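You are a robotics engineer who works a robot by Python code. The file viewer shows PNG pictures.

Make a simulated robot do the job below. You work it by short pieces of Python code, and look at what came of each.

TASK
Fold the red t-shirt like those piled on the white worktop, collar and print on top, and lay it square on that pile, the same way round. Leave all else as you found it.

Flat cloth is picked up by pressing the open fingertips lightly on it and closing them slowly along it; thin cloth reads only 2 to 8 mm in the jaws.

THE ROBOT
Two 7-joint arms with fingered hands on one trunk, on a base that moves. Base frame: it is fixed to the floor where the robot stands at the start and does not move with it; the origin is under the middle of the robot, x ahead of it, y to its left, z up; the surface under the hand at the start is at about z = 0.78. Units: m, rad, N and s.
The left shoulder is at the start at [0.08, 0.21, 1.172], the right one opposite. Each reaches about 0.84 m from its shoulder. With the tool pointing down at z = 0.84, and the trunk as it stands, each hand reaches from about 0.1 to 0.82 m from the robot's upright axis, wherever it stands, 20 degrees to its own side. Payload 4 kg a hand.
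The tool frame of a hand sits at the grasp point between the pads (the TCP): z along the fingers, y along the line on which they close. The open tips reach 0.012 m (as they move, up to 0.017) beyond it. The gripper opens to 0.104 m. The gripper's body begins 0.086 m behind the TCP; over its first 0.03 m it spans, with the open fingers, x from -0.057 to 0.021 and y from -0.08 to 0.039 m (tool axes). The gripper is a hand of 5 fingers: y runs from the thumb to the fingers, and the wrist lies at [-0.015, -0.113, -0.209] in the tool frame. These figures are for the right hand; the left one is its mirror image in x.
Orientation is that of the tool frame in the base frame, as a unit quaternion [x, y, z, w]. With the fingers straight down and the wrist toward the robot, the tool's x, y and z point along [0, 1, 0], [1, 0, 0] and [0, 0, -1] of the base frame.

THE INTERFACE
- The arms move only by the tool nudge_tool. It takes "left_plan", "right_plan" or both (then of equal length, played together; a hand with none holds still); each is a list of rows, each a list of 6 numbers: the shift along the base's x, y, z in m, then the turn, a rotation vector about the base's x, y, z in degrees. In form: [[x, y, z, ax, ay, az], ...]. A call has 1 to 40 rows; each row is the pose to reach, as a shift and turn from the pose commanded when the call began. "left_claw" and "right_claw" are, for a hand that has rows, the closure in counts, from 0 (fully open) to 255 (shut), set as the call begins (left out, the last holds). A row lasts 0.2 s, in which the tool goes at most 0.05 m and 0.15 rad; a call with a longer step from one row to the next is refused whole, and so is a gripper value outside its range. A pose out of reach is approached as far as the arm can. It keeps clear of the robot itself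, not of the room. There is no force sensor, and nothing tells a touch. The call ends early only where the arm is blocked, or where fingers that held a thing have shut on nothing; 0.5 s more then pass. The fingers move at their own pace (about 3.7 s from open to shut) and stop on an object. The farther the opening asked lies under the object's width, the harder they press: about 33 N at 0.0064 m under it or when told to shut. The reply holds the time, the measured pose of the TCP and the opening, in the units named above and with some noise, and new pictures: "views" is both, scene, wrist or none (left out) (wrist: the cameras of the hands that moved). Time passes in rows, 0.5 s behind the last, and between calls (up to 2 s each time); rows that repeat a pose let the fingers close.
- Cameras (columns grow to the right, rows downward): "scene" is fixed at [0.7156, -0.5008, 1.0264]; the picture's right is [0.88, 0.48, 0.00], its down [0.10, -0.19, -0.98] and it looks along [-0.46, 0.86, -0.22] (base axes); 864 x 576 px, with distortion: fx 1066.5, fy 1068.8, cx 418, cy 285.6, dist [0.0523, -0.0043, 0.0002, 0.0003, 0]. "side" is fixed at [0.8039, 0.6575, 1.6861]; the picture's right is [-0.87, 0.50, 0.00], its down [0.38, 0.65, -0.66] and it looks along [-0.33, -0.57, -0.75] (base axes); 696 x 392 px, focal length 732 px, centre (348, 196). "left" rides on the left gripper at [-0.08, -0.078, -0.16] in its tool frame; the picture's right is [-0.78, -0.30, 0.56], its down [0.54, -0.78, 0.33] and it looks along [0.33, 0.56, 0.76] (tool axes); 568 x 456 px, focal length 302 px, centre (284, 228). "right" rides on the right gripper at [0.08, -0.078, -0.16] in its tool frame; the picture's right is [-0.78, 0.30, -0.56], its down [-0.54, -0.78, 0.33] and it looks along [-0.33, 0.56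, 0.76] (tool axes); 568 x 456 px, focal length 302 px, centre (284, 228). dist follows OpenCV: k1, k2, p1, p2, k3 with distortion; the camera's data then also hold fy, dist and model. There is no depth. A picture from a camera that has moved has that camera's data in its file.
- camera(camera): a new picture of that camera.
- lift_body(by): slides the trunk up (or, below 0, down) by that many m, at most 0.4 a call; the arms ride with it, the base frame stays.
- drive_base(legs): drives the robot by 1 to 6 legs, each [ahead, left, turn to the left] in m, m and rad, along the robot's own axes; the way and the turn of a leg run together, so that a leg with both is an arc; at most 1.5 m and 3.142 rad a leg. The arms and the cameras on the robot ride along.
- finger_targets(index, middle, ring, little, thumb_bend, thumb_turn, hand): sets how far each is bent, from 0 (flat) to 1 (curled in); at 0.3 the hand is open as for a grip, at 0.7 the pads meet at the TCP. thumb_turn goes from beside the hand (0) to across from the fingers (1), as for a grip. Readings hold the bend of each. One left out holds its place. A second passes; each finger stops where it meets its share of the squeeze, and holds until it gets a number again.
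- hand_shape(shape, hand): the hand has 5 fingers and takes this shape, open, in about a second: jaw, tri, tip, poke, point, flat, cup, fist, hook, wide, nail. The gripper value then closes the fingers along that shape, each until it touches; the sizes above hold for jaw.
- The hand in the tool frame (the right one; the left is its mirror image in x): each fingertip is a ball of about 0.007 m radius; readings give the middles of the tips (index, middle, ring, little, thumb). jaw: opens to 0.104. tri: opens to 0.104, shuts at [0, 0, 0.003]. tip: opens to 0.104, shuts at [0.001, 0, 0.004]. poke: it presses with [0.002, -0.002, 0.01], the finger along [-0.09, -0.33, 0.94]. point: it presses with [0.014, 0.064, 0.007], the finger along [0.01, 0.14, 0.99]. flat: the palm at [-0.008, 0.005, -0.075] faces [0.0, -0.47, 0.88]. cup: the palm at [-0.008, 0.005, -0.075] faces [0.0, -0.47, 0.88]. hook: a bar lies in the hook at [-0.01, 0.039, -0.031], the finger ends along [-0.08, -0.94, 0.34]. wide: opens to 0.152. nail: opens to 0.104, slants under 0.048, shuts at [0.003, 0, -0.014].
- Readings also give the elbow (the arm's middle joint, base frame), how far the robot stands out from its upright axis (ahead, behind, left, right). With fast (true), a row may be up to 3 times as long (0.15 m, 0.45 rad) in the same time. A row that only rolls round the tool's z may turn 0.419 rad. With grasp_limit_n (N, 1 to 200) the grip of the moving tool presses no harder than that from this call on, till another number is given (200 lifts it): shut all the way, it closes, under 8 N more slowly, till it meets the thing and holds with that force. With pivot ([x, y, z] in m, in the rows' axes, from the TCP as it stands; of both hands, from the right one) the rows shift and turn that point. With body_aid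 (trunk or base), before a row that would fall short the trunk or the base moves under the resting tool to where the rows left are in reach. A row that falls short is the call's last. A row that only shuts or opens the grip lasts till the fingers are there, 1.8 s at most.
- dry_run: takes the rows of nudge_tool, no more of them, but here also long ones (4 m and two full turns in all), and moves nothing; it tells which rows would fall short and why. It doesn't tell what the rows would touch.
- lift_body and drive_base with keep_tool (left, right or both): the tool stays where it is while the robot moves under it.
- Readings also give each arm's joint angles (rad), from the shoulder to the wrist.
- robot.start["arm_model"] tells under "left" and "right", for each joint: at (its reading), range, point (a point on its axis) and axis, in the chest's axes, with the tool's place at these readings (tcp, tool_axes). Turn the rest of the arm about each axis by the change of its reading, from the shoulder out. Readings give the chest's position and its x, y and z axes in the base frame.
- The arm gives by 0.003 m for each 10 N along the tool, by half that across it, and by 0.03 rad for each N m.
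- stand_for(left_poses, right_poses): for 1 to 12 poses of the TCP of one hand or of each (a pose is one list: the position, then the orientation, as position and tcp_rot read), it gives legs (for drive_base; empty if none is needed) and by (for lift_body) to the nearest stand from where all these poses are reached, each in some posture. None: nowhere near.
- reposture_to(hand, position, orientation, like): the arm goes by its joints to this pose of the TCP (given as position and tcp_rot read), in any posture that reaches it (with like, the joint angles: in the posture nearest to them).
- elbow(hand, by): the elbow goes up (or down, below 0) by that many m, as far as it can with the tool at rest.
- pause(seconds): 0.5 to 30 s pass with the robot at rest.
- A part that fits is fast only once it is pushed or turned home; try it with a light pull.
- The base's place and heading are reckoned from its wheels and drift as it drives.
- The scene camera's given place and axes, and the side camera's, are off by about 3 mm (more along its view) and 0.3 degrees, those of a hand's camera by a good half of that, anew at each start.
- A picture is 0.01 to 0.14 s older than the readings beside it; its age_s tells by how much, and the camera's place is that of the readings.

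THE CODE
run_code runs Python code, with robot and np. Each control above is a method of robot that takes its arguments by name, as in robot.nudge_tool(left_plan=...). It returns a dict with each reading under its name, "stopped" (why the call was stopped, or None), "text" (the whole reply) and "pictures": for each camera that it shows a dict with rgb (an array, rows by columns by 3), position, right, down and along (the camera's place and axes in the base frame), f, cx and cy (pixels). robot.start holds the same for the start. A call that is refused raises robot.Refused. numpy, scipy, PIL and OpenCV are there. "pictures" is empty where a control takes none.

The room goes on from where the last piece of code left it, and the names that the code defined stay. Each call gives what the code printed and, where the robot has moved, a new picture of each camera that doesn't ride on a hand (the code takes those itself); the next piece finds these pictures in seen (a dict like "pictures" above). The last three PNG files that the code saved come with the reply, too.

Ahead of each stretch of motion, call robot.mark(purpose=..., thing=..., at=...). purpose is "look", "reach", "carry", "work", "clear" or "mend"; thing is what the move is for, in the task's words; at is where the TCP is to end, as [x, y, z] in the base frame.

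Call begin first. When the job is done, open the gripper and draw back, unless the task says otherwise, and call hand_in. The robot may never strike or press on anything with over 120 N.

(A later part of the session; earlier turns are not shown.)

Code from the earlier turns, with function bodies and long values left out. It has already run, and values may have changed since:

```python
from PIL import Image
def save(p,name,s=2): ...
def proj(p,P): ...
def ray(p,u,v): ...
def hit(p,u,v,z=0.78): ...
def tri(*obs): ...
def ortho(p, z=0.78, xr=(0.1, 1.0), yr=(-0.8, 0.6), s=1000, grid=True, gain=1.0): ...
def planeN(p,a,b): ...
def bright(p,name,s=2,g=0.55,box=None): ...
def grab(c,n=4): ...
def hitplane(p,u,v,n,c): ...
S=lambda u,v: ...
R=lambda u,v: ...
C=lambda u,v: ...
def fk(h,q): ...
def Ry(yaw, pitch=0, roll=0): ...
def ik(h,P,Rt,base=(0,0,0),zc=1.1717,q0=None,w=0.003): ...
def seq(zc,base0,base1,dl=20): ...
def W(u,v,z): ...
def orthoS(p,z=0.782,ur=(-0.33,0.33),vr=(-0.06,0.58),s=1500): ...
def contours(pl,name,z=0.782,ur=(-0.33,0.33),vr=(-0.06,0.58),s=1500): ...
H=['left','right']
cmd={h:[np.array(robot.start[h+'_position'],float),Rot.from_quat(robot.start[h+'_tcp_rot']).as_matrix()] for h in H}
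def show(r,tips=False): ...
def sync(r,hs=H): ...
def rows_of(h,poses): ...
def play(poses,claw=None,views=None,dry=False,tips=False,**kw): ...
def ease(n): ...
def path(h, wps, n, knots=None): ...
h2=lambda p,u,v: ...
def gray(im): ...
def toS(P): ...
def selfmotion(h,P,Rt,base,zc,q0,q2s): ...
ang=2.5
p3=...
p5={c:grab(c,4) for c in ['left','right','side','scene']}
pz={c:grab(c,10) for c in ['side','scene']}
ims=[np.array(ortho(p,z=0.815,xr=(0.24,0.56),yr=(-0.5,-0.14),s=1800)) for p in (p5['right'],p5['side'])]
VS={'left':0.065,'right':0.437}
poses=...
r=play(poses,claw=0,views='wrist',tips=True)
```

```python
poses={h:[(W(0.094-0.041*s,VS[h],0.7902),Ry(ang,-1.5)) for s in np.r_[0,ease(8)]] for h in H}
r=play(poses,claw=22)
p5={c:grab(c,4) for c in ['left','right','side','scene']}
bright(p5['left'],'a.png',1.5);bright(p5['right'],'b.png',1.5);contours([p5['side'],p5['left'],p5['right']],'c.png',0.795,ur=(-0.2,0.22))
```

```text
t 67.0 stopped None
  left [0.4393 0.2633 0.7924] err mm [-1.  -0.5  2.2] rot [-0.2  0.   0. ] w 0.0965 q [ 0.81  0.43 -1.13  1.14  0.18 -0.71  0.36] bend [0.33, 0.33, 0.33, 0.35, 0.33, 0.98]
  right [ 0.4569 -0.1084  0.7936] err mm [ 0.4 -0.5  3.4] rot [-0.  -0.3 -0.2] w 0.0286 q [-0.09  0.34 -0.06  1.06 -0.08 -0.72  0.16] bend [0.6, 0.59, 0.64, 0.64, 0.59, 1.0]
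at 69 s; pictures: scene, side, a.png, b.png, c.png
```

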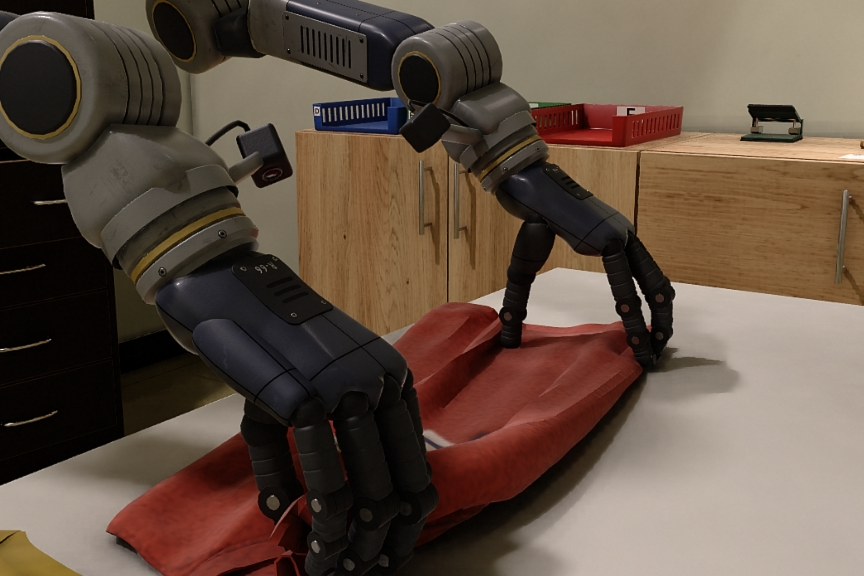

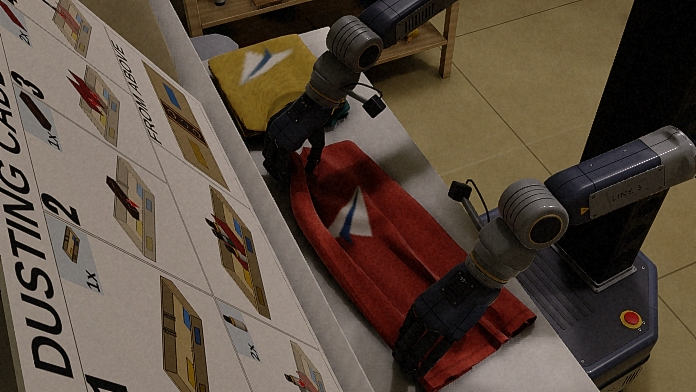

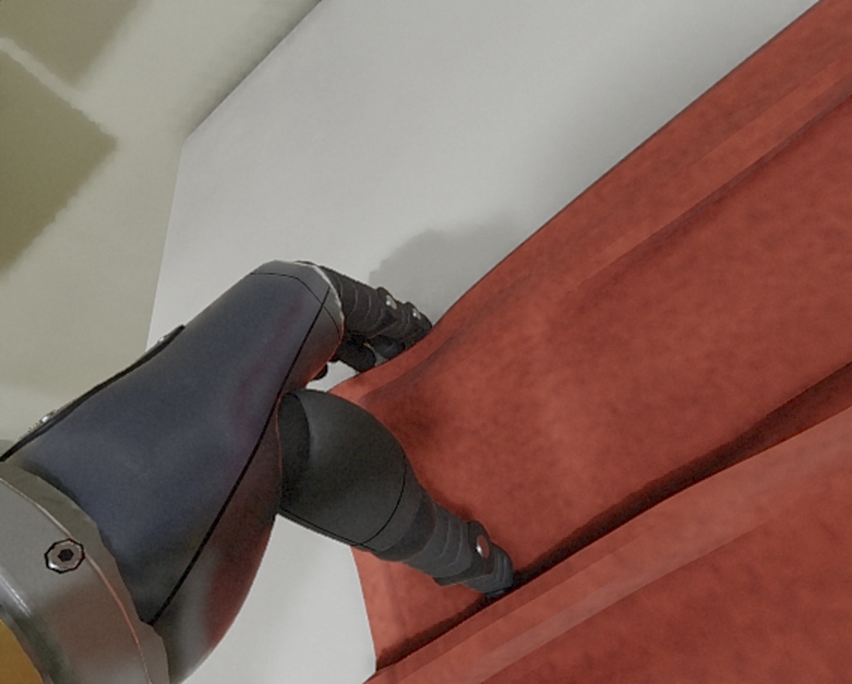

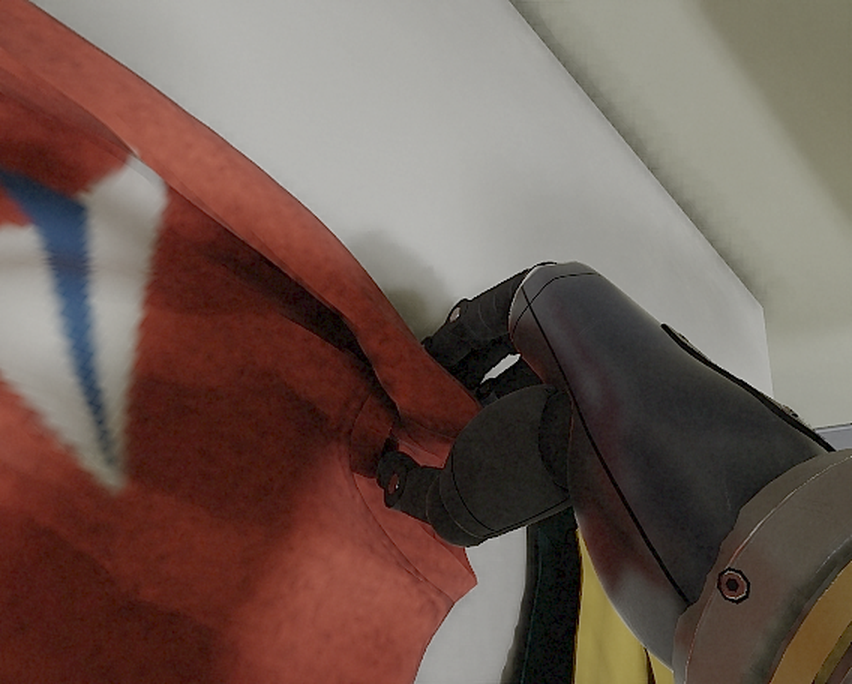

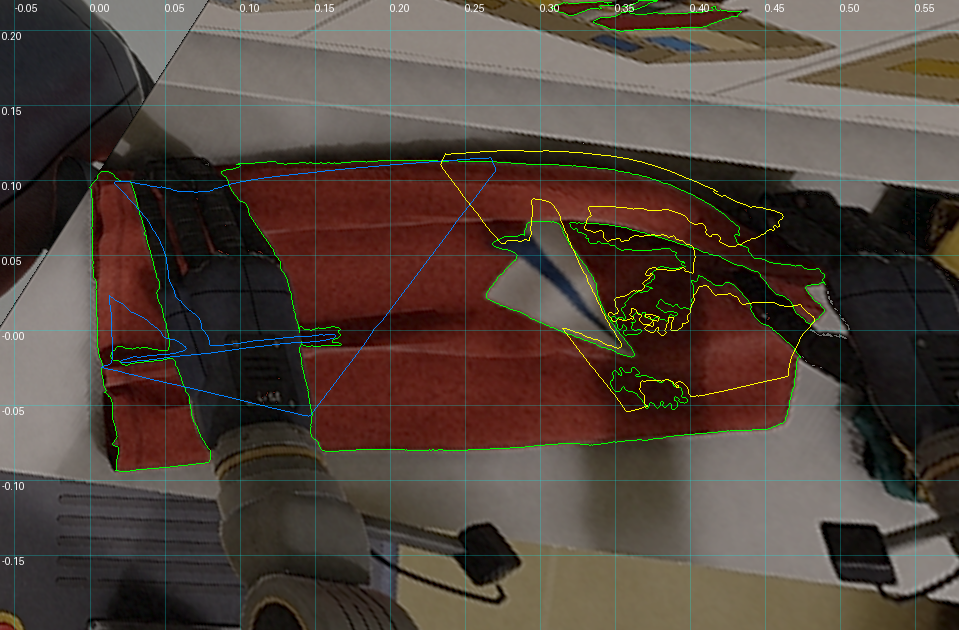

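```python
robot.mark(purpose='mend',thing='red t-shirt: lay the far fold anew',at=W(0.08,0.44,0.86).tolist())
poses={'left':path('left',[(W(0.055,0.065,0.81),Ry(ang,-1)),(W(0.075,0.04,0.865),Ry(ang))],7),
       'right':path('right',[(W(0.06,0.437,0.808),Ry(ang,-1)),(W(0.075,0.437,0.865),Ry(ang))],7)}
r=play(poses,claw={'left':None,'right':130})
p5={c:grab(c,4) for c in ['left','right','side','scene']}
bright(p5['left'],'a.png',1.5);bright(p5['right'],'b.png',2);contours([p5['side'],p5['left'],p5['right']],'c.png',0.795,ur=(-0.2,0.22))
```

```text
t 70.7 stopped None
  left [0.4608 0.2896 0.8662] err mm [-0.3 -0.1  1.2] rot [-0.2 -0.  -0.1] w 0.0967 q [ 0.83  0.57 -1.11  1.27  0.33 -0.93  0.3 ] bend [0.33, 0.33, 0.33, 0.35, 0.32, 0.98]
  right [ 0.4781 -0.1067  0.8661] err mm [-0.4  0.2  1.1] rot [-0.2 -0.3 -0.2] w 0.0493 q [-0.09  0.43 -0.06  1.2  -0.06 -0.97  0.13] bend [0.5, 0.51, 0.5, 0.5, 0.53, 1.0]
at 71 s; pictures: scene, side, a.png, b.png, c.png
```

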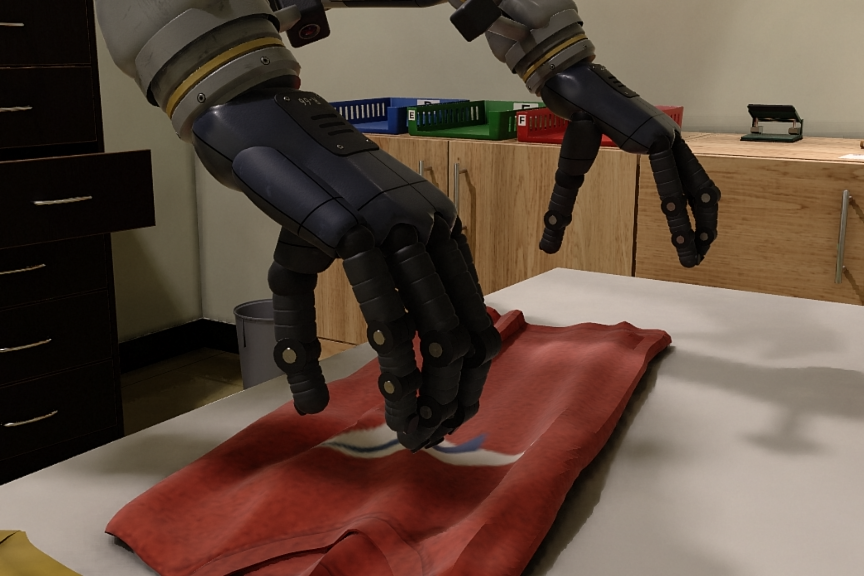

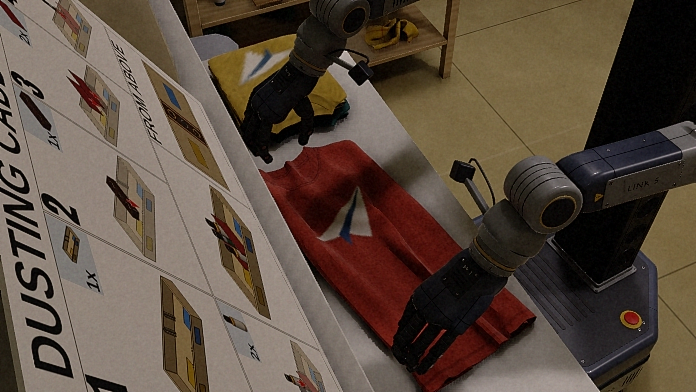

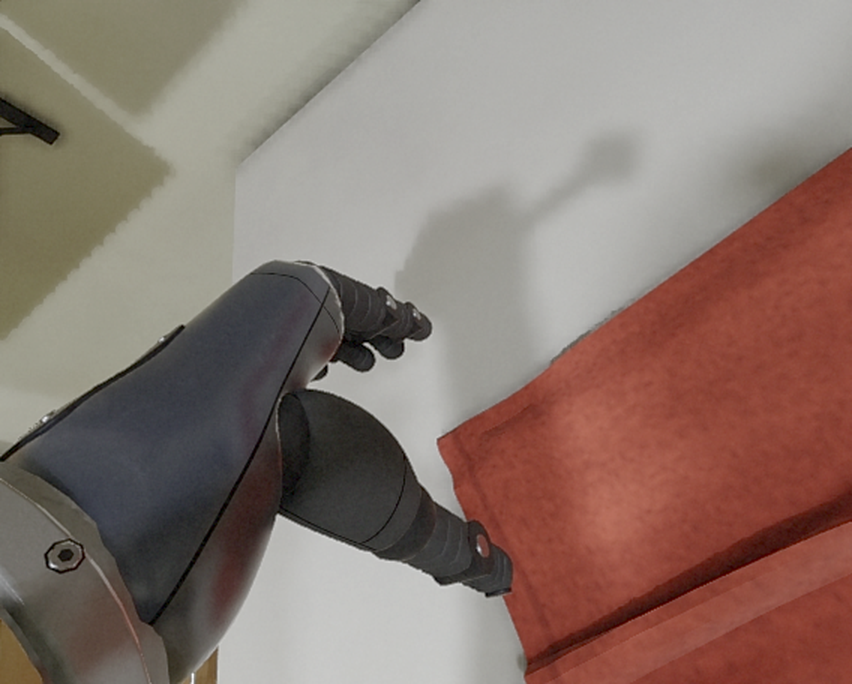

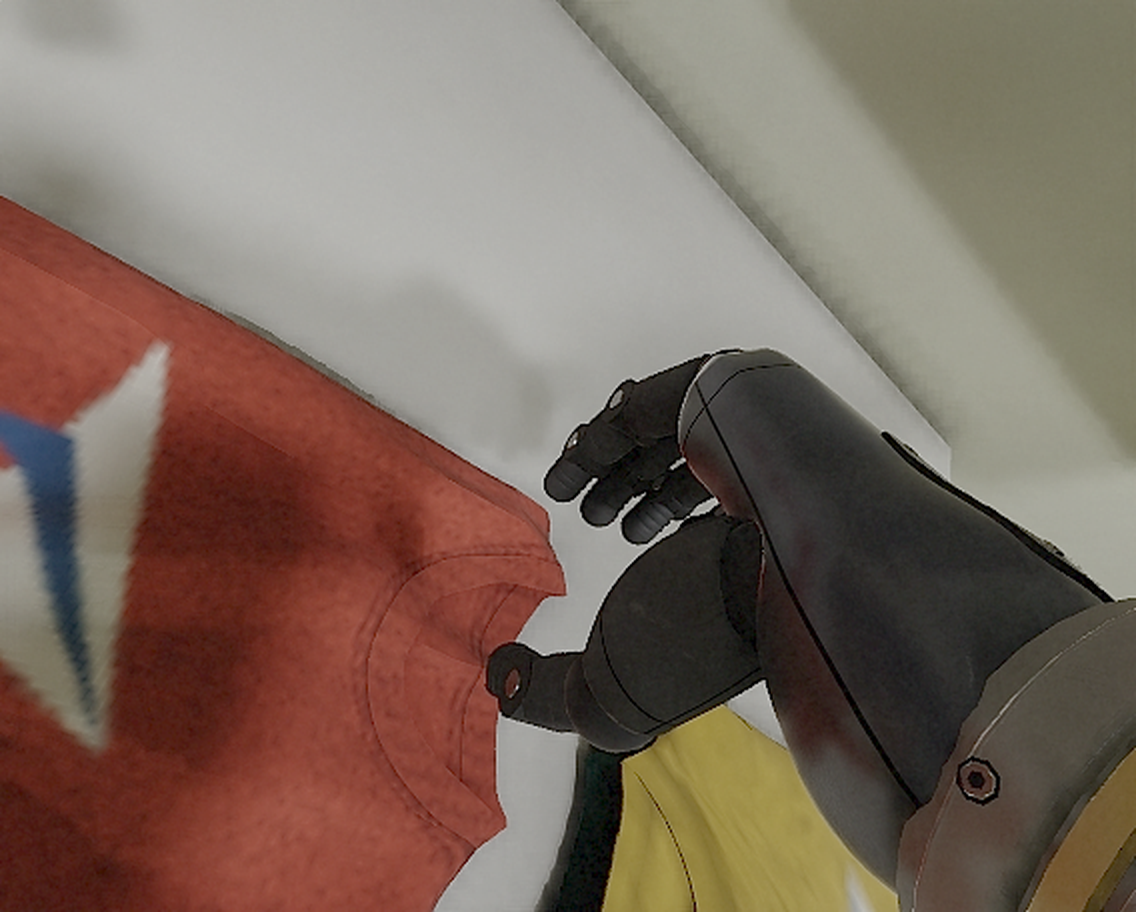

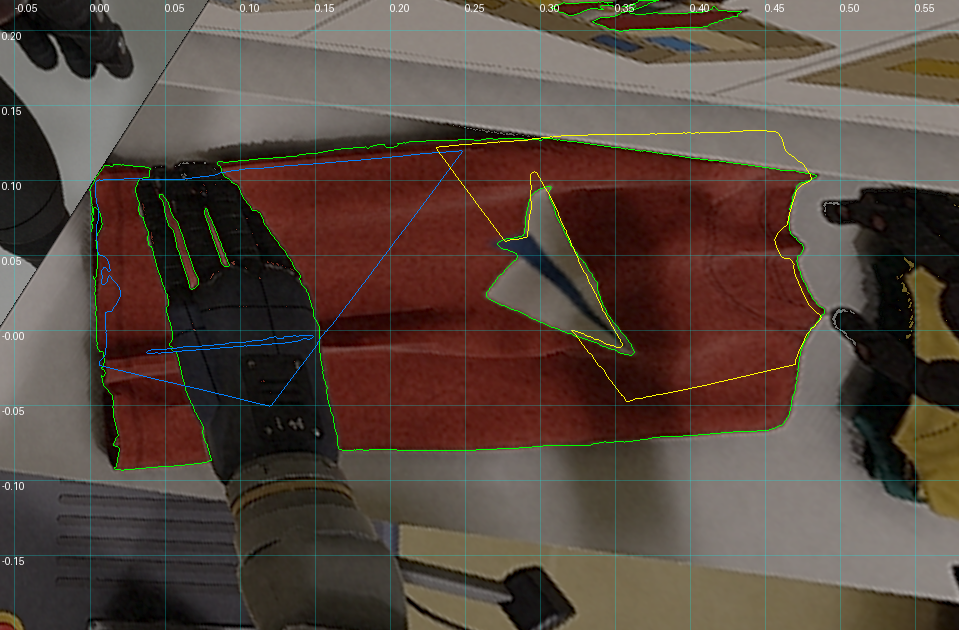

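```python
G={'left':(0.100,0.026),'right':(0.128,0.438)}
robot.mark(purpose='mend',thing='red t-shirt: grip the far fold anew',at=W(*G['right'],0.794).tolist())
poses={h:path(h,[(W(G[h][0]-0.005,G[h][1],0.85),Ry(ang,4)),(W(*G[h],0.826),Ry(ang,5))],12) for h in H}
r=play(poses,claw=178,views='wrist',tips=True)
bright(r['pictures']['left'],'a.png',1.5);bright(r['pictures']['right'],'b.png',1.5)
```

```text
t 73.6 stopped None
  left [0.4847 0.3051 0.8265] err mm [-0.8  0.3  0.5] rot [ 0.   0.1 -0.2] w 0.032 q [ 0.67  0.69 -1.05  0.97  0.47 -0.84  0.24] bend [0.58, 0.58, 0.58, 0.58, 0.58, 1.0]
     tips [[-0.0065, 0.0225, 0.0038], [0.0116, 0.0233, 0.0038], [0.0267, 0.024, 0.0003], [0.0422, 0.0252, -0.0128], [0.001, -0.0246, 0.0027]]
  right [ 0.5314 -0.1057  0.8272] err mm [-0.1 -0.1  1.2] rot [-0.2 -0.5 -0.1] w 0.0301 q [-0.1   0.7  -0.05  0.7  -0.03 -0.83  0.12] bend [0.58, 0.58, 0.58, 0.58, 0.58, 1.0]
     tips [[0.006, 0.023, 0.0051], [-0.0119, 0.0236, 0.0038], [-0.0272, 0.0227, 0.0005], [-0.0436, 0.025, -0.012], [0.0, -0.0246, 0.0021]]
at 74 s; pictures: scene, side, a.png, b.png
```

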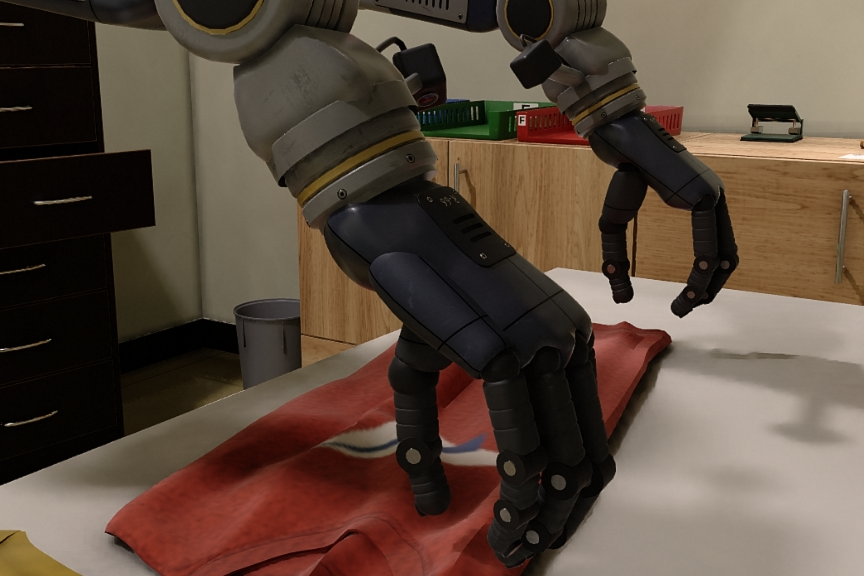

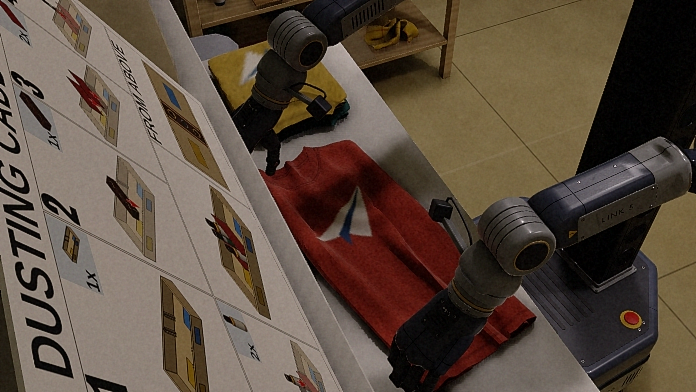

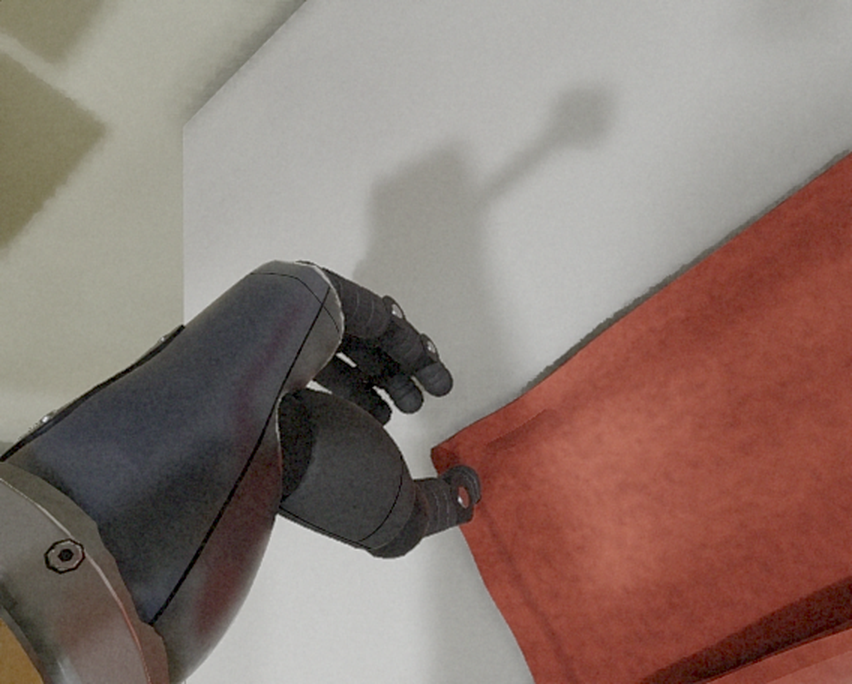

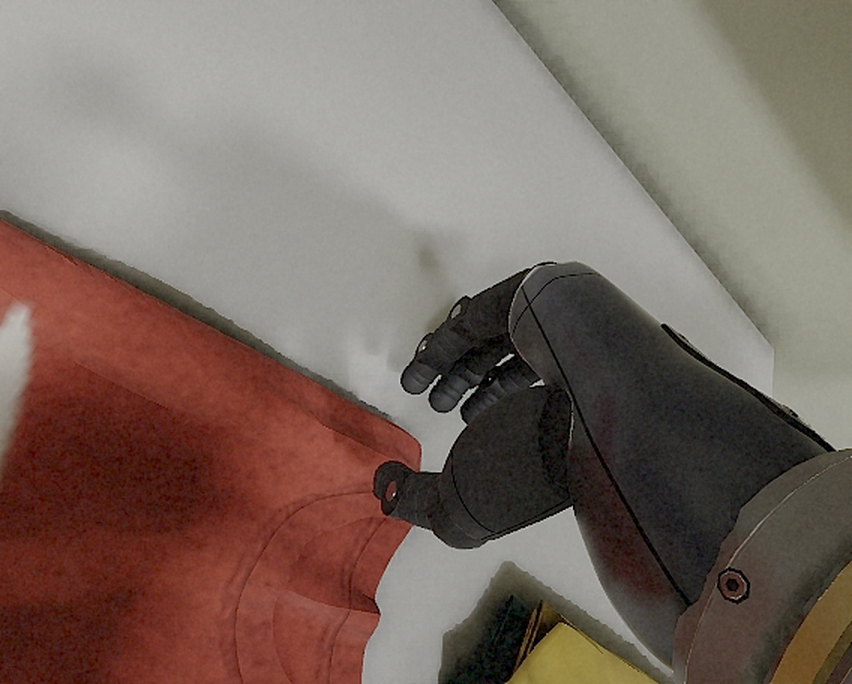

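```python
G={'left':(0.102,0.026),'right':(0.134,0.438)}
r=play({h:[(W(*G[h],z),Ry(ang,5)) for z in (0.815,0.805,0.798,0.794,0.792)] for h in H})
r=play({h:[(W(*G[h],0.7915),Ry(ang,4))]*1 for h in H},claw=255,views='wrist')
bright(r['pictures']['left'],'a.png',1.5);bright(r['pictures']['right'],'b.png',1.5)
```

```text
t 74.9 stopped None
  left [0.4867 0.3047 0.7931] err mm [-0.8 -0.2  1.1] rot [ 0.   0.1 -0.2] w 0.032 q [ 0.62  0.7  -1.07  0.83  0.5  -0.72  0.24] bend [0.58, 0.58, 0.58, 0.58, 0.58, 1.0]
  right [ 0.5376 -0.1058  0.7943] err mm [ 0.2 -0.5  2.3] rot [-0.2 -0.5 -0.1] w 0.0304 q [-0.1   0.76 -0.05  0.49 -0.04 -0.68  0.13] bend [0.58, 0.58, 0.58, 0.58, 0.58, 1.0]
t 75.6 stopped None
  left [0.4858 0.3041 0.7929] err mm [-1.7 -0.8  1.4] rot [ 0.  -0.  -0.1] w 0.0209 q [ 0.63  0.68 -1.07  0.84  0.48 -0.71  0.24] bend [0.63, 0.63, 0.63, 0.64, 0.61, 1.0]
  right [ 0.5367 -0.1054  0.7938] err mm [-0.7 -0.1  2.3] rot [ 0.  -0.  -0.1] w 0.0185 q [-0.1   0.75 -0.05  0.5  -0.03 -0.67  0.13] bend [0.63, 0.63, 0.64, 0.64, 0.62, 1.0]
at 76 s; pictures: scene, side, a.png, b.png
```

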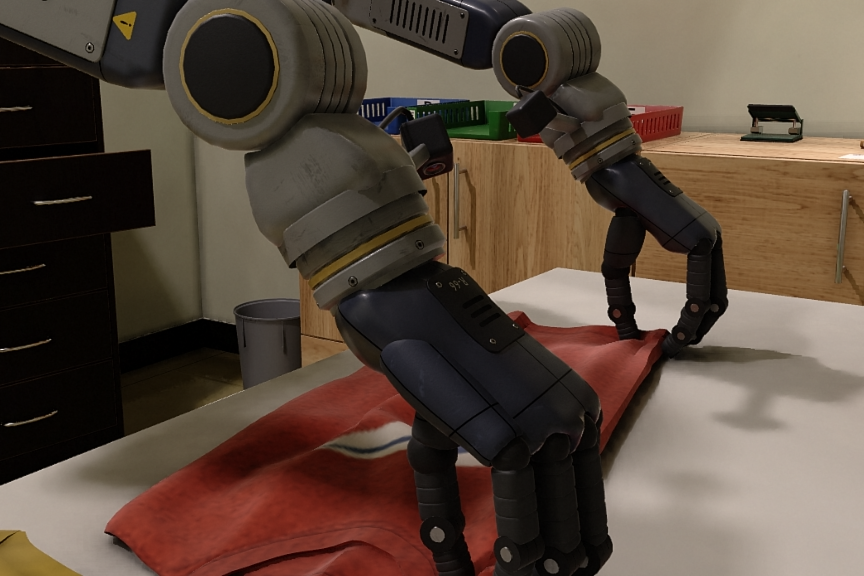

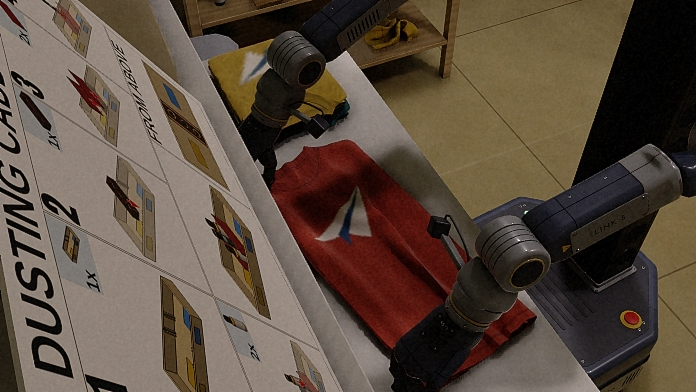

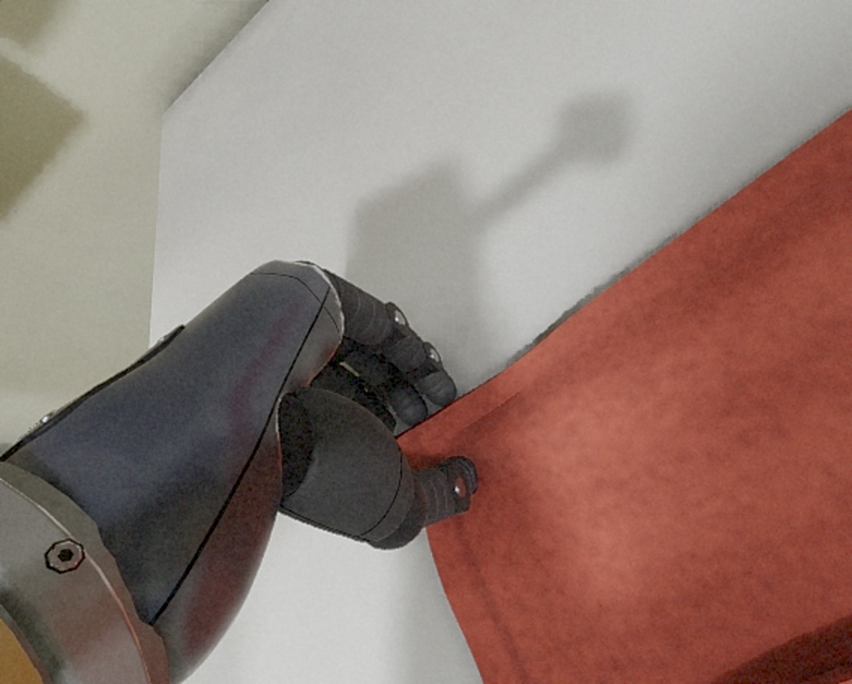

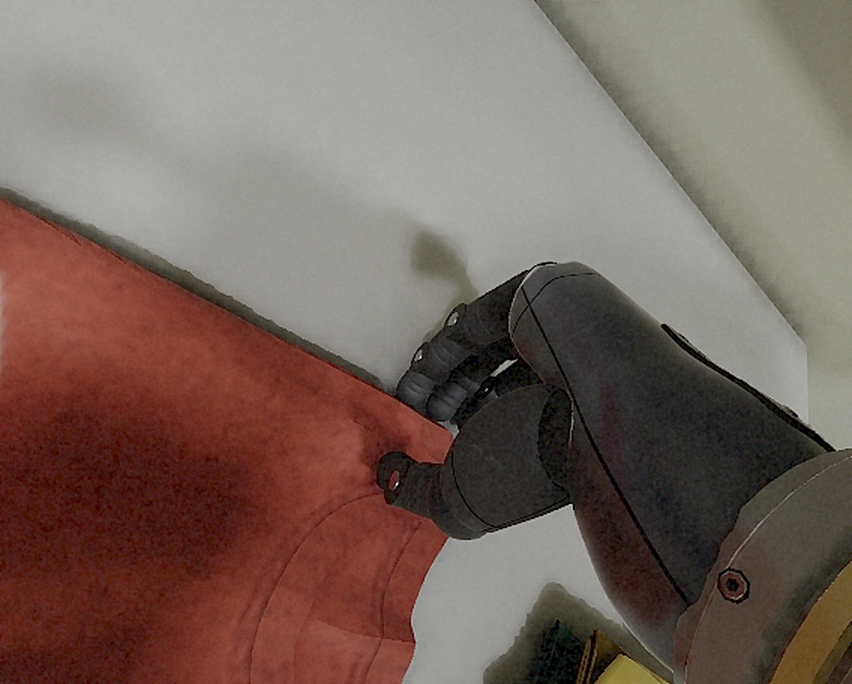

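```python
r=play({h:[(cmd[h][0],cmd[h][1])] for h in H},claw=255,views='wrist')
bright(r['pictures']['left'],'a.png',3,box=(180,180,460,400));bright(r['pictures']['right'],'b.png',3,box=(120,180,400,400))
```

```text
t 78.3 stopped None
  left [0.4865 0.3045 0.7939] err mm [-1.  -0.4  2.4] rot [ 0.  -0.  -0.1] w 0.0 q [ 0.63  0.69 -1.07  0.84  0.48 -0.71  0.24] bend [0.67, 0.7, 0.72, 0.72, 0.7, 1.0]
  right [ 0.5375 -0.105   0.7947] err mm [0.1 0.3 3.2] rot [ 0.  -0.  -0.1] w 0.0 q [-0.1   0.75 -0.05  0.5  -0.03 -0.67  0.12] bend [0.68, 0.7, 0.72, 0.72, 0.7, 1.0]
at 78 s; pictures: scene, side, a.png, b.png
```

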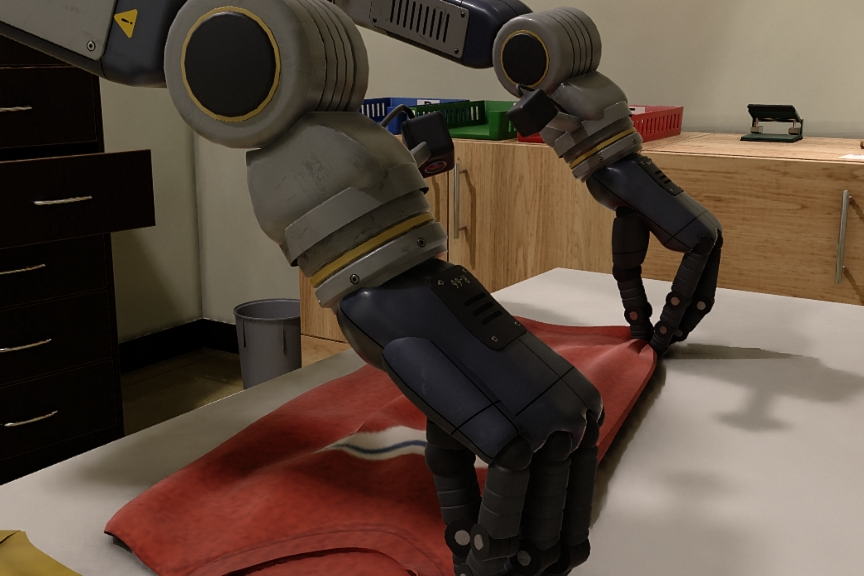

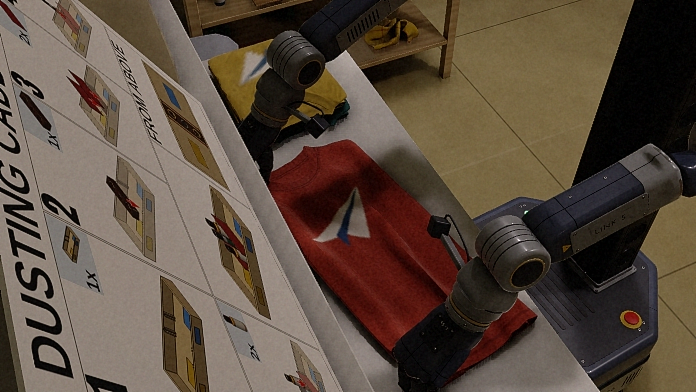

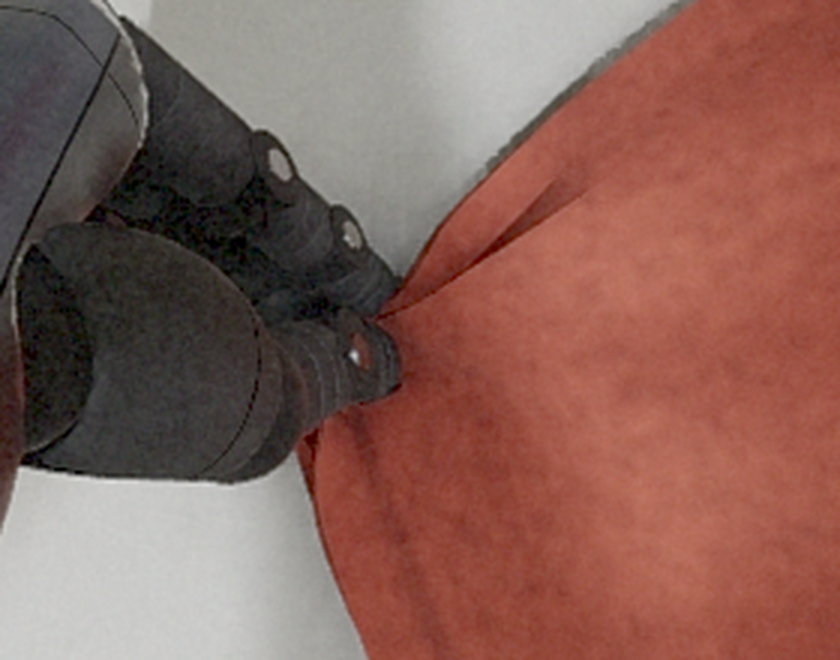

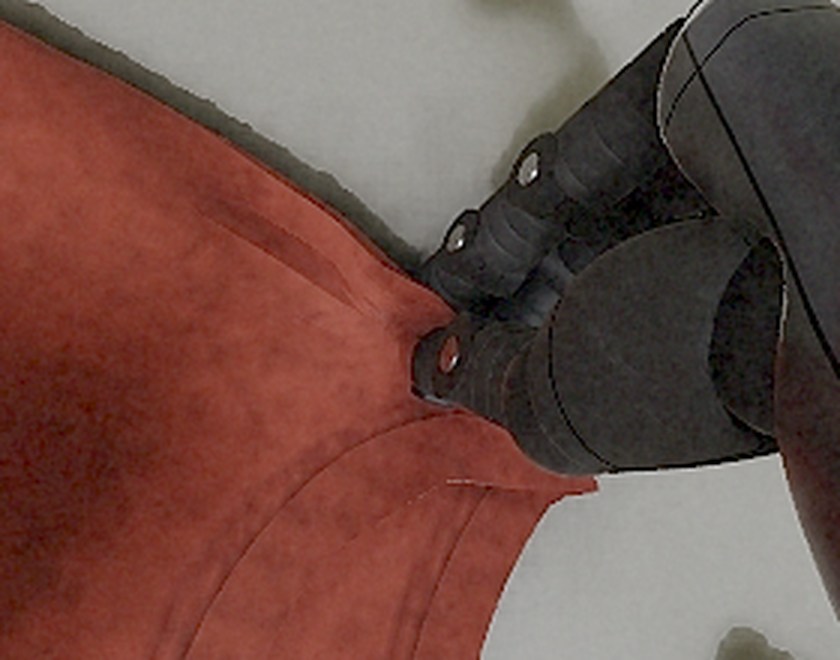

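```python
robot.mark(purpose='mend',thing='red t-shirt: lay the far fold anew',at=W(0.095,0.44,0.805).tolist())
VT={'left':0.023,'right':0.441}
poses={'left':path('left',[(W(0.092,0.026,0.828),Ry(ang,3)),(W(0.05,0.023,0.89),Ry(ang)),(W(-0.01,0.023,0.94),Ry(ang))],10,knots=[0,0.2,0.6,1]),
       'right':path('right',[(W(0.121,0.438,0.828),Ry(ang,3)),(W(0.075,0.441,0.89),Ry(ang)),(W(0.012,0.441,0.94),Ry(ang))],10,knots=[0,0.2,0.6,1])}
r=play(poses)
p3={c:grab(c,3) for c in ['left','right','side','scene']}
bright(p3['left'],'a.png',1.5);bright(p3['right'],'b.png',1.5);bright(p3['scene'],'c.png',1.5,g=0.5)
```

```text
t 81.1 stopped None
  left [0.3748 0.303  0.9409] err mm [-0.7  0.   0.9] rot [ 0.2 -0.1 -0.4] w 0.0 q [ 1.2   0.38 -1.19  1.76  0.28 -1.24  0.12] bend [0.67, 0.7, 0.72, 0.72, 0.7, 1.0]
  right [ 0.415  -0.1142  0.9408] err mm [-0.7 -0.5  0.8] rot [-0.3 -0.2 -0.2] w 0.0 q [-0.09  0.3  -0.06  1.63 -0.05 -1.28  0.1 ] bend [0.68, 0.7, 0.72, 0.72, 0.7, 1.0]
at 82 s; pictures: scene, side, a.png, b.png, c.png
```

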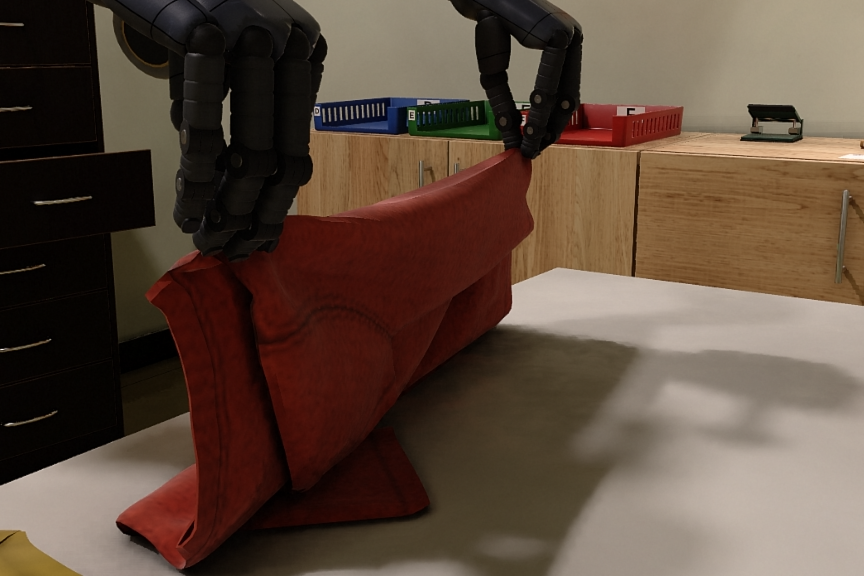

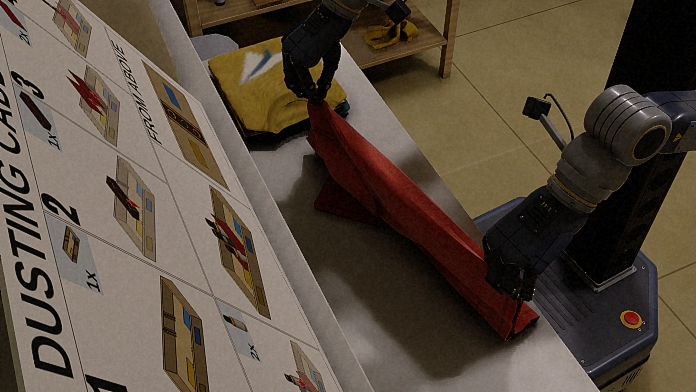

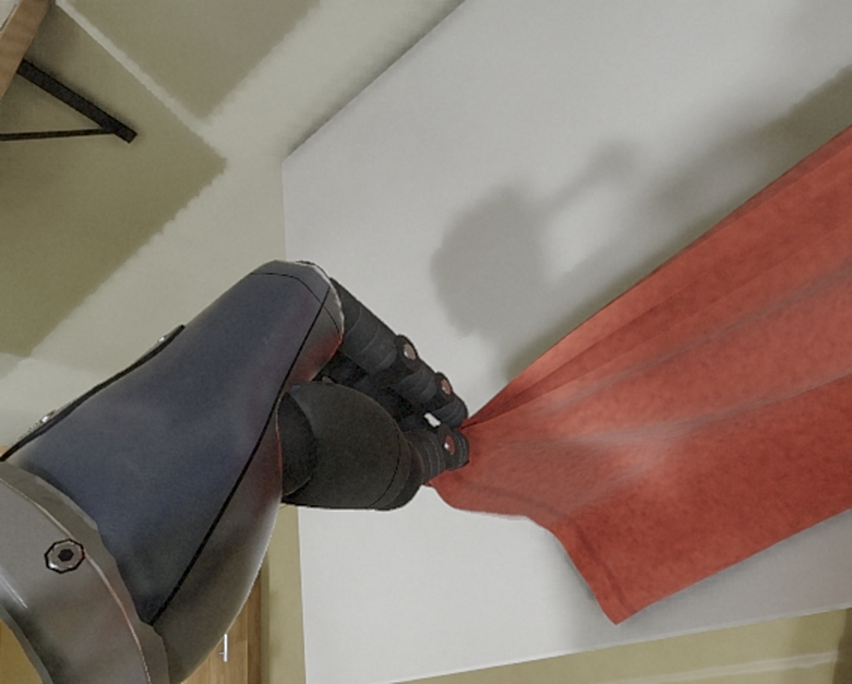

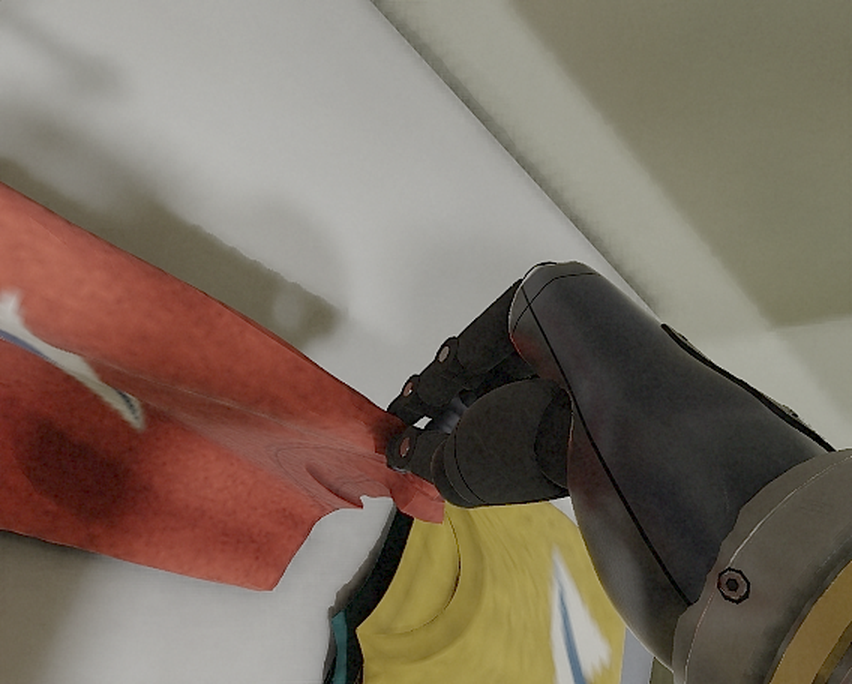

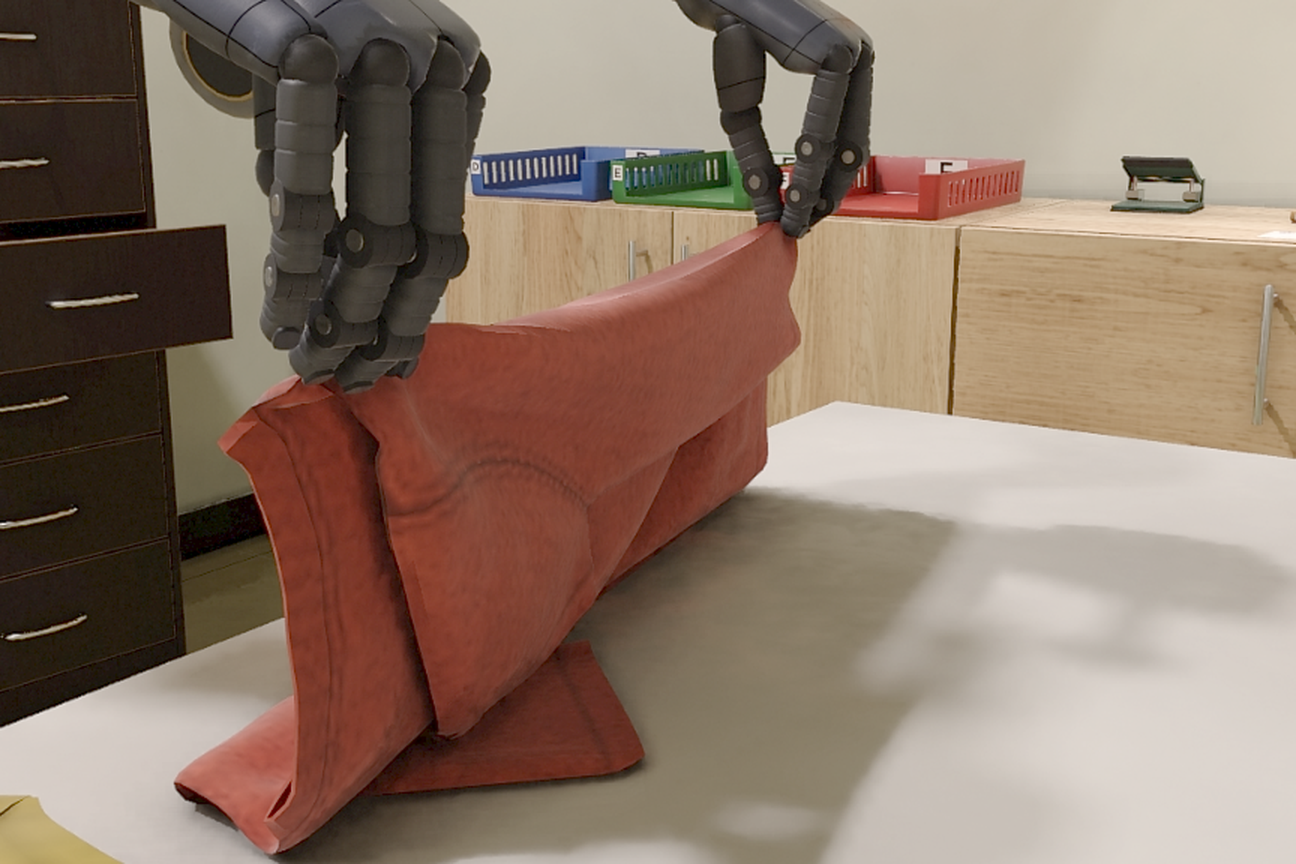

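```python
VT={'left':0.020,'right':0.444}
poses={'left':path('left',[(W(-0.055,0.021,0.968),Ry(ang)),(W(-0.098,0.020,0.978),Ry(ang))],8),
       'right':path('right',[(W(-0.038,0.443,0.968),Ry(ang)),(W(-0.085,0.444,0.978),Ry(ang))],8)}
d=play(poses,dry=True)
if 'every row' in d['text']:
    r=play(poses)
    p3={c:grab(c,3) for c in ['left','right','side','scene']}
    bright(p3['left'],'a.png',1.5);bright(p3['right'],'b.png',1.5);bright(p3['scene'],'c.png',1.5,g=0.5)
```

```text
every row is in reach
left fingertips at the last pose, as now bent (base frame): [[0.293, 0.295, 0.974], [0.29, 0.313, 0.974], [0.286, 0.329, 0.979], [0.286, 0.344, 0.991], [0.279, 0.3, 0.975]]
right fingertips at the last pose, as now bent (base frame): [[0.322, -0.115, 0.974], [0.324, -0.135, 0.974], [0.319, -0.149, 0.979], [0.322, -0.164, 0.991], [0.308, -0.123, 0.975]]
t 84.0 stopped None
  left [0.2864 0.3016 0.9784] err mm [-1.  -0.5  0.4] rot [ 0.2 -0.1 -0.4] w 0.0 q [ 1.61 -0.1  -1.23  2.12  0.13 -1.47 -0.35] bend [0.67, 0.7, 0.72, 0.72, 0.7, 1.0]
  right [ 0.3185 -0.1214  0.9791] err mm [-0.4 -0.5  1.1] rot [-0.2 -0.1 -0.2] w 0.0 q [-0.09  0.06 -0.07  2.04 -0.07 -1.45  0.1 ] bend [0.68, 0.7, 0.72, 0.72, 0.7, 1.0]
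at 85 s; pictures: scene, side, a.png, b.png, c.png
```

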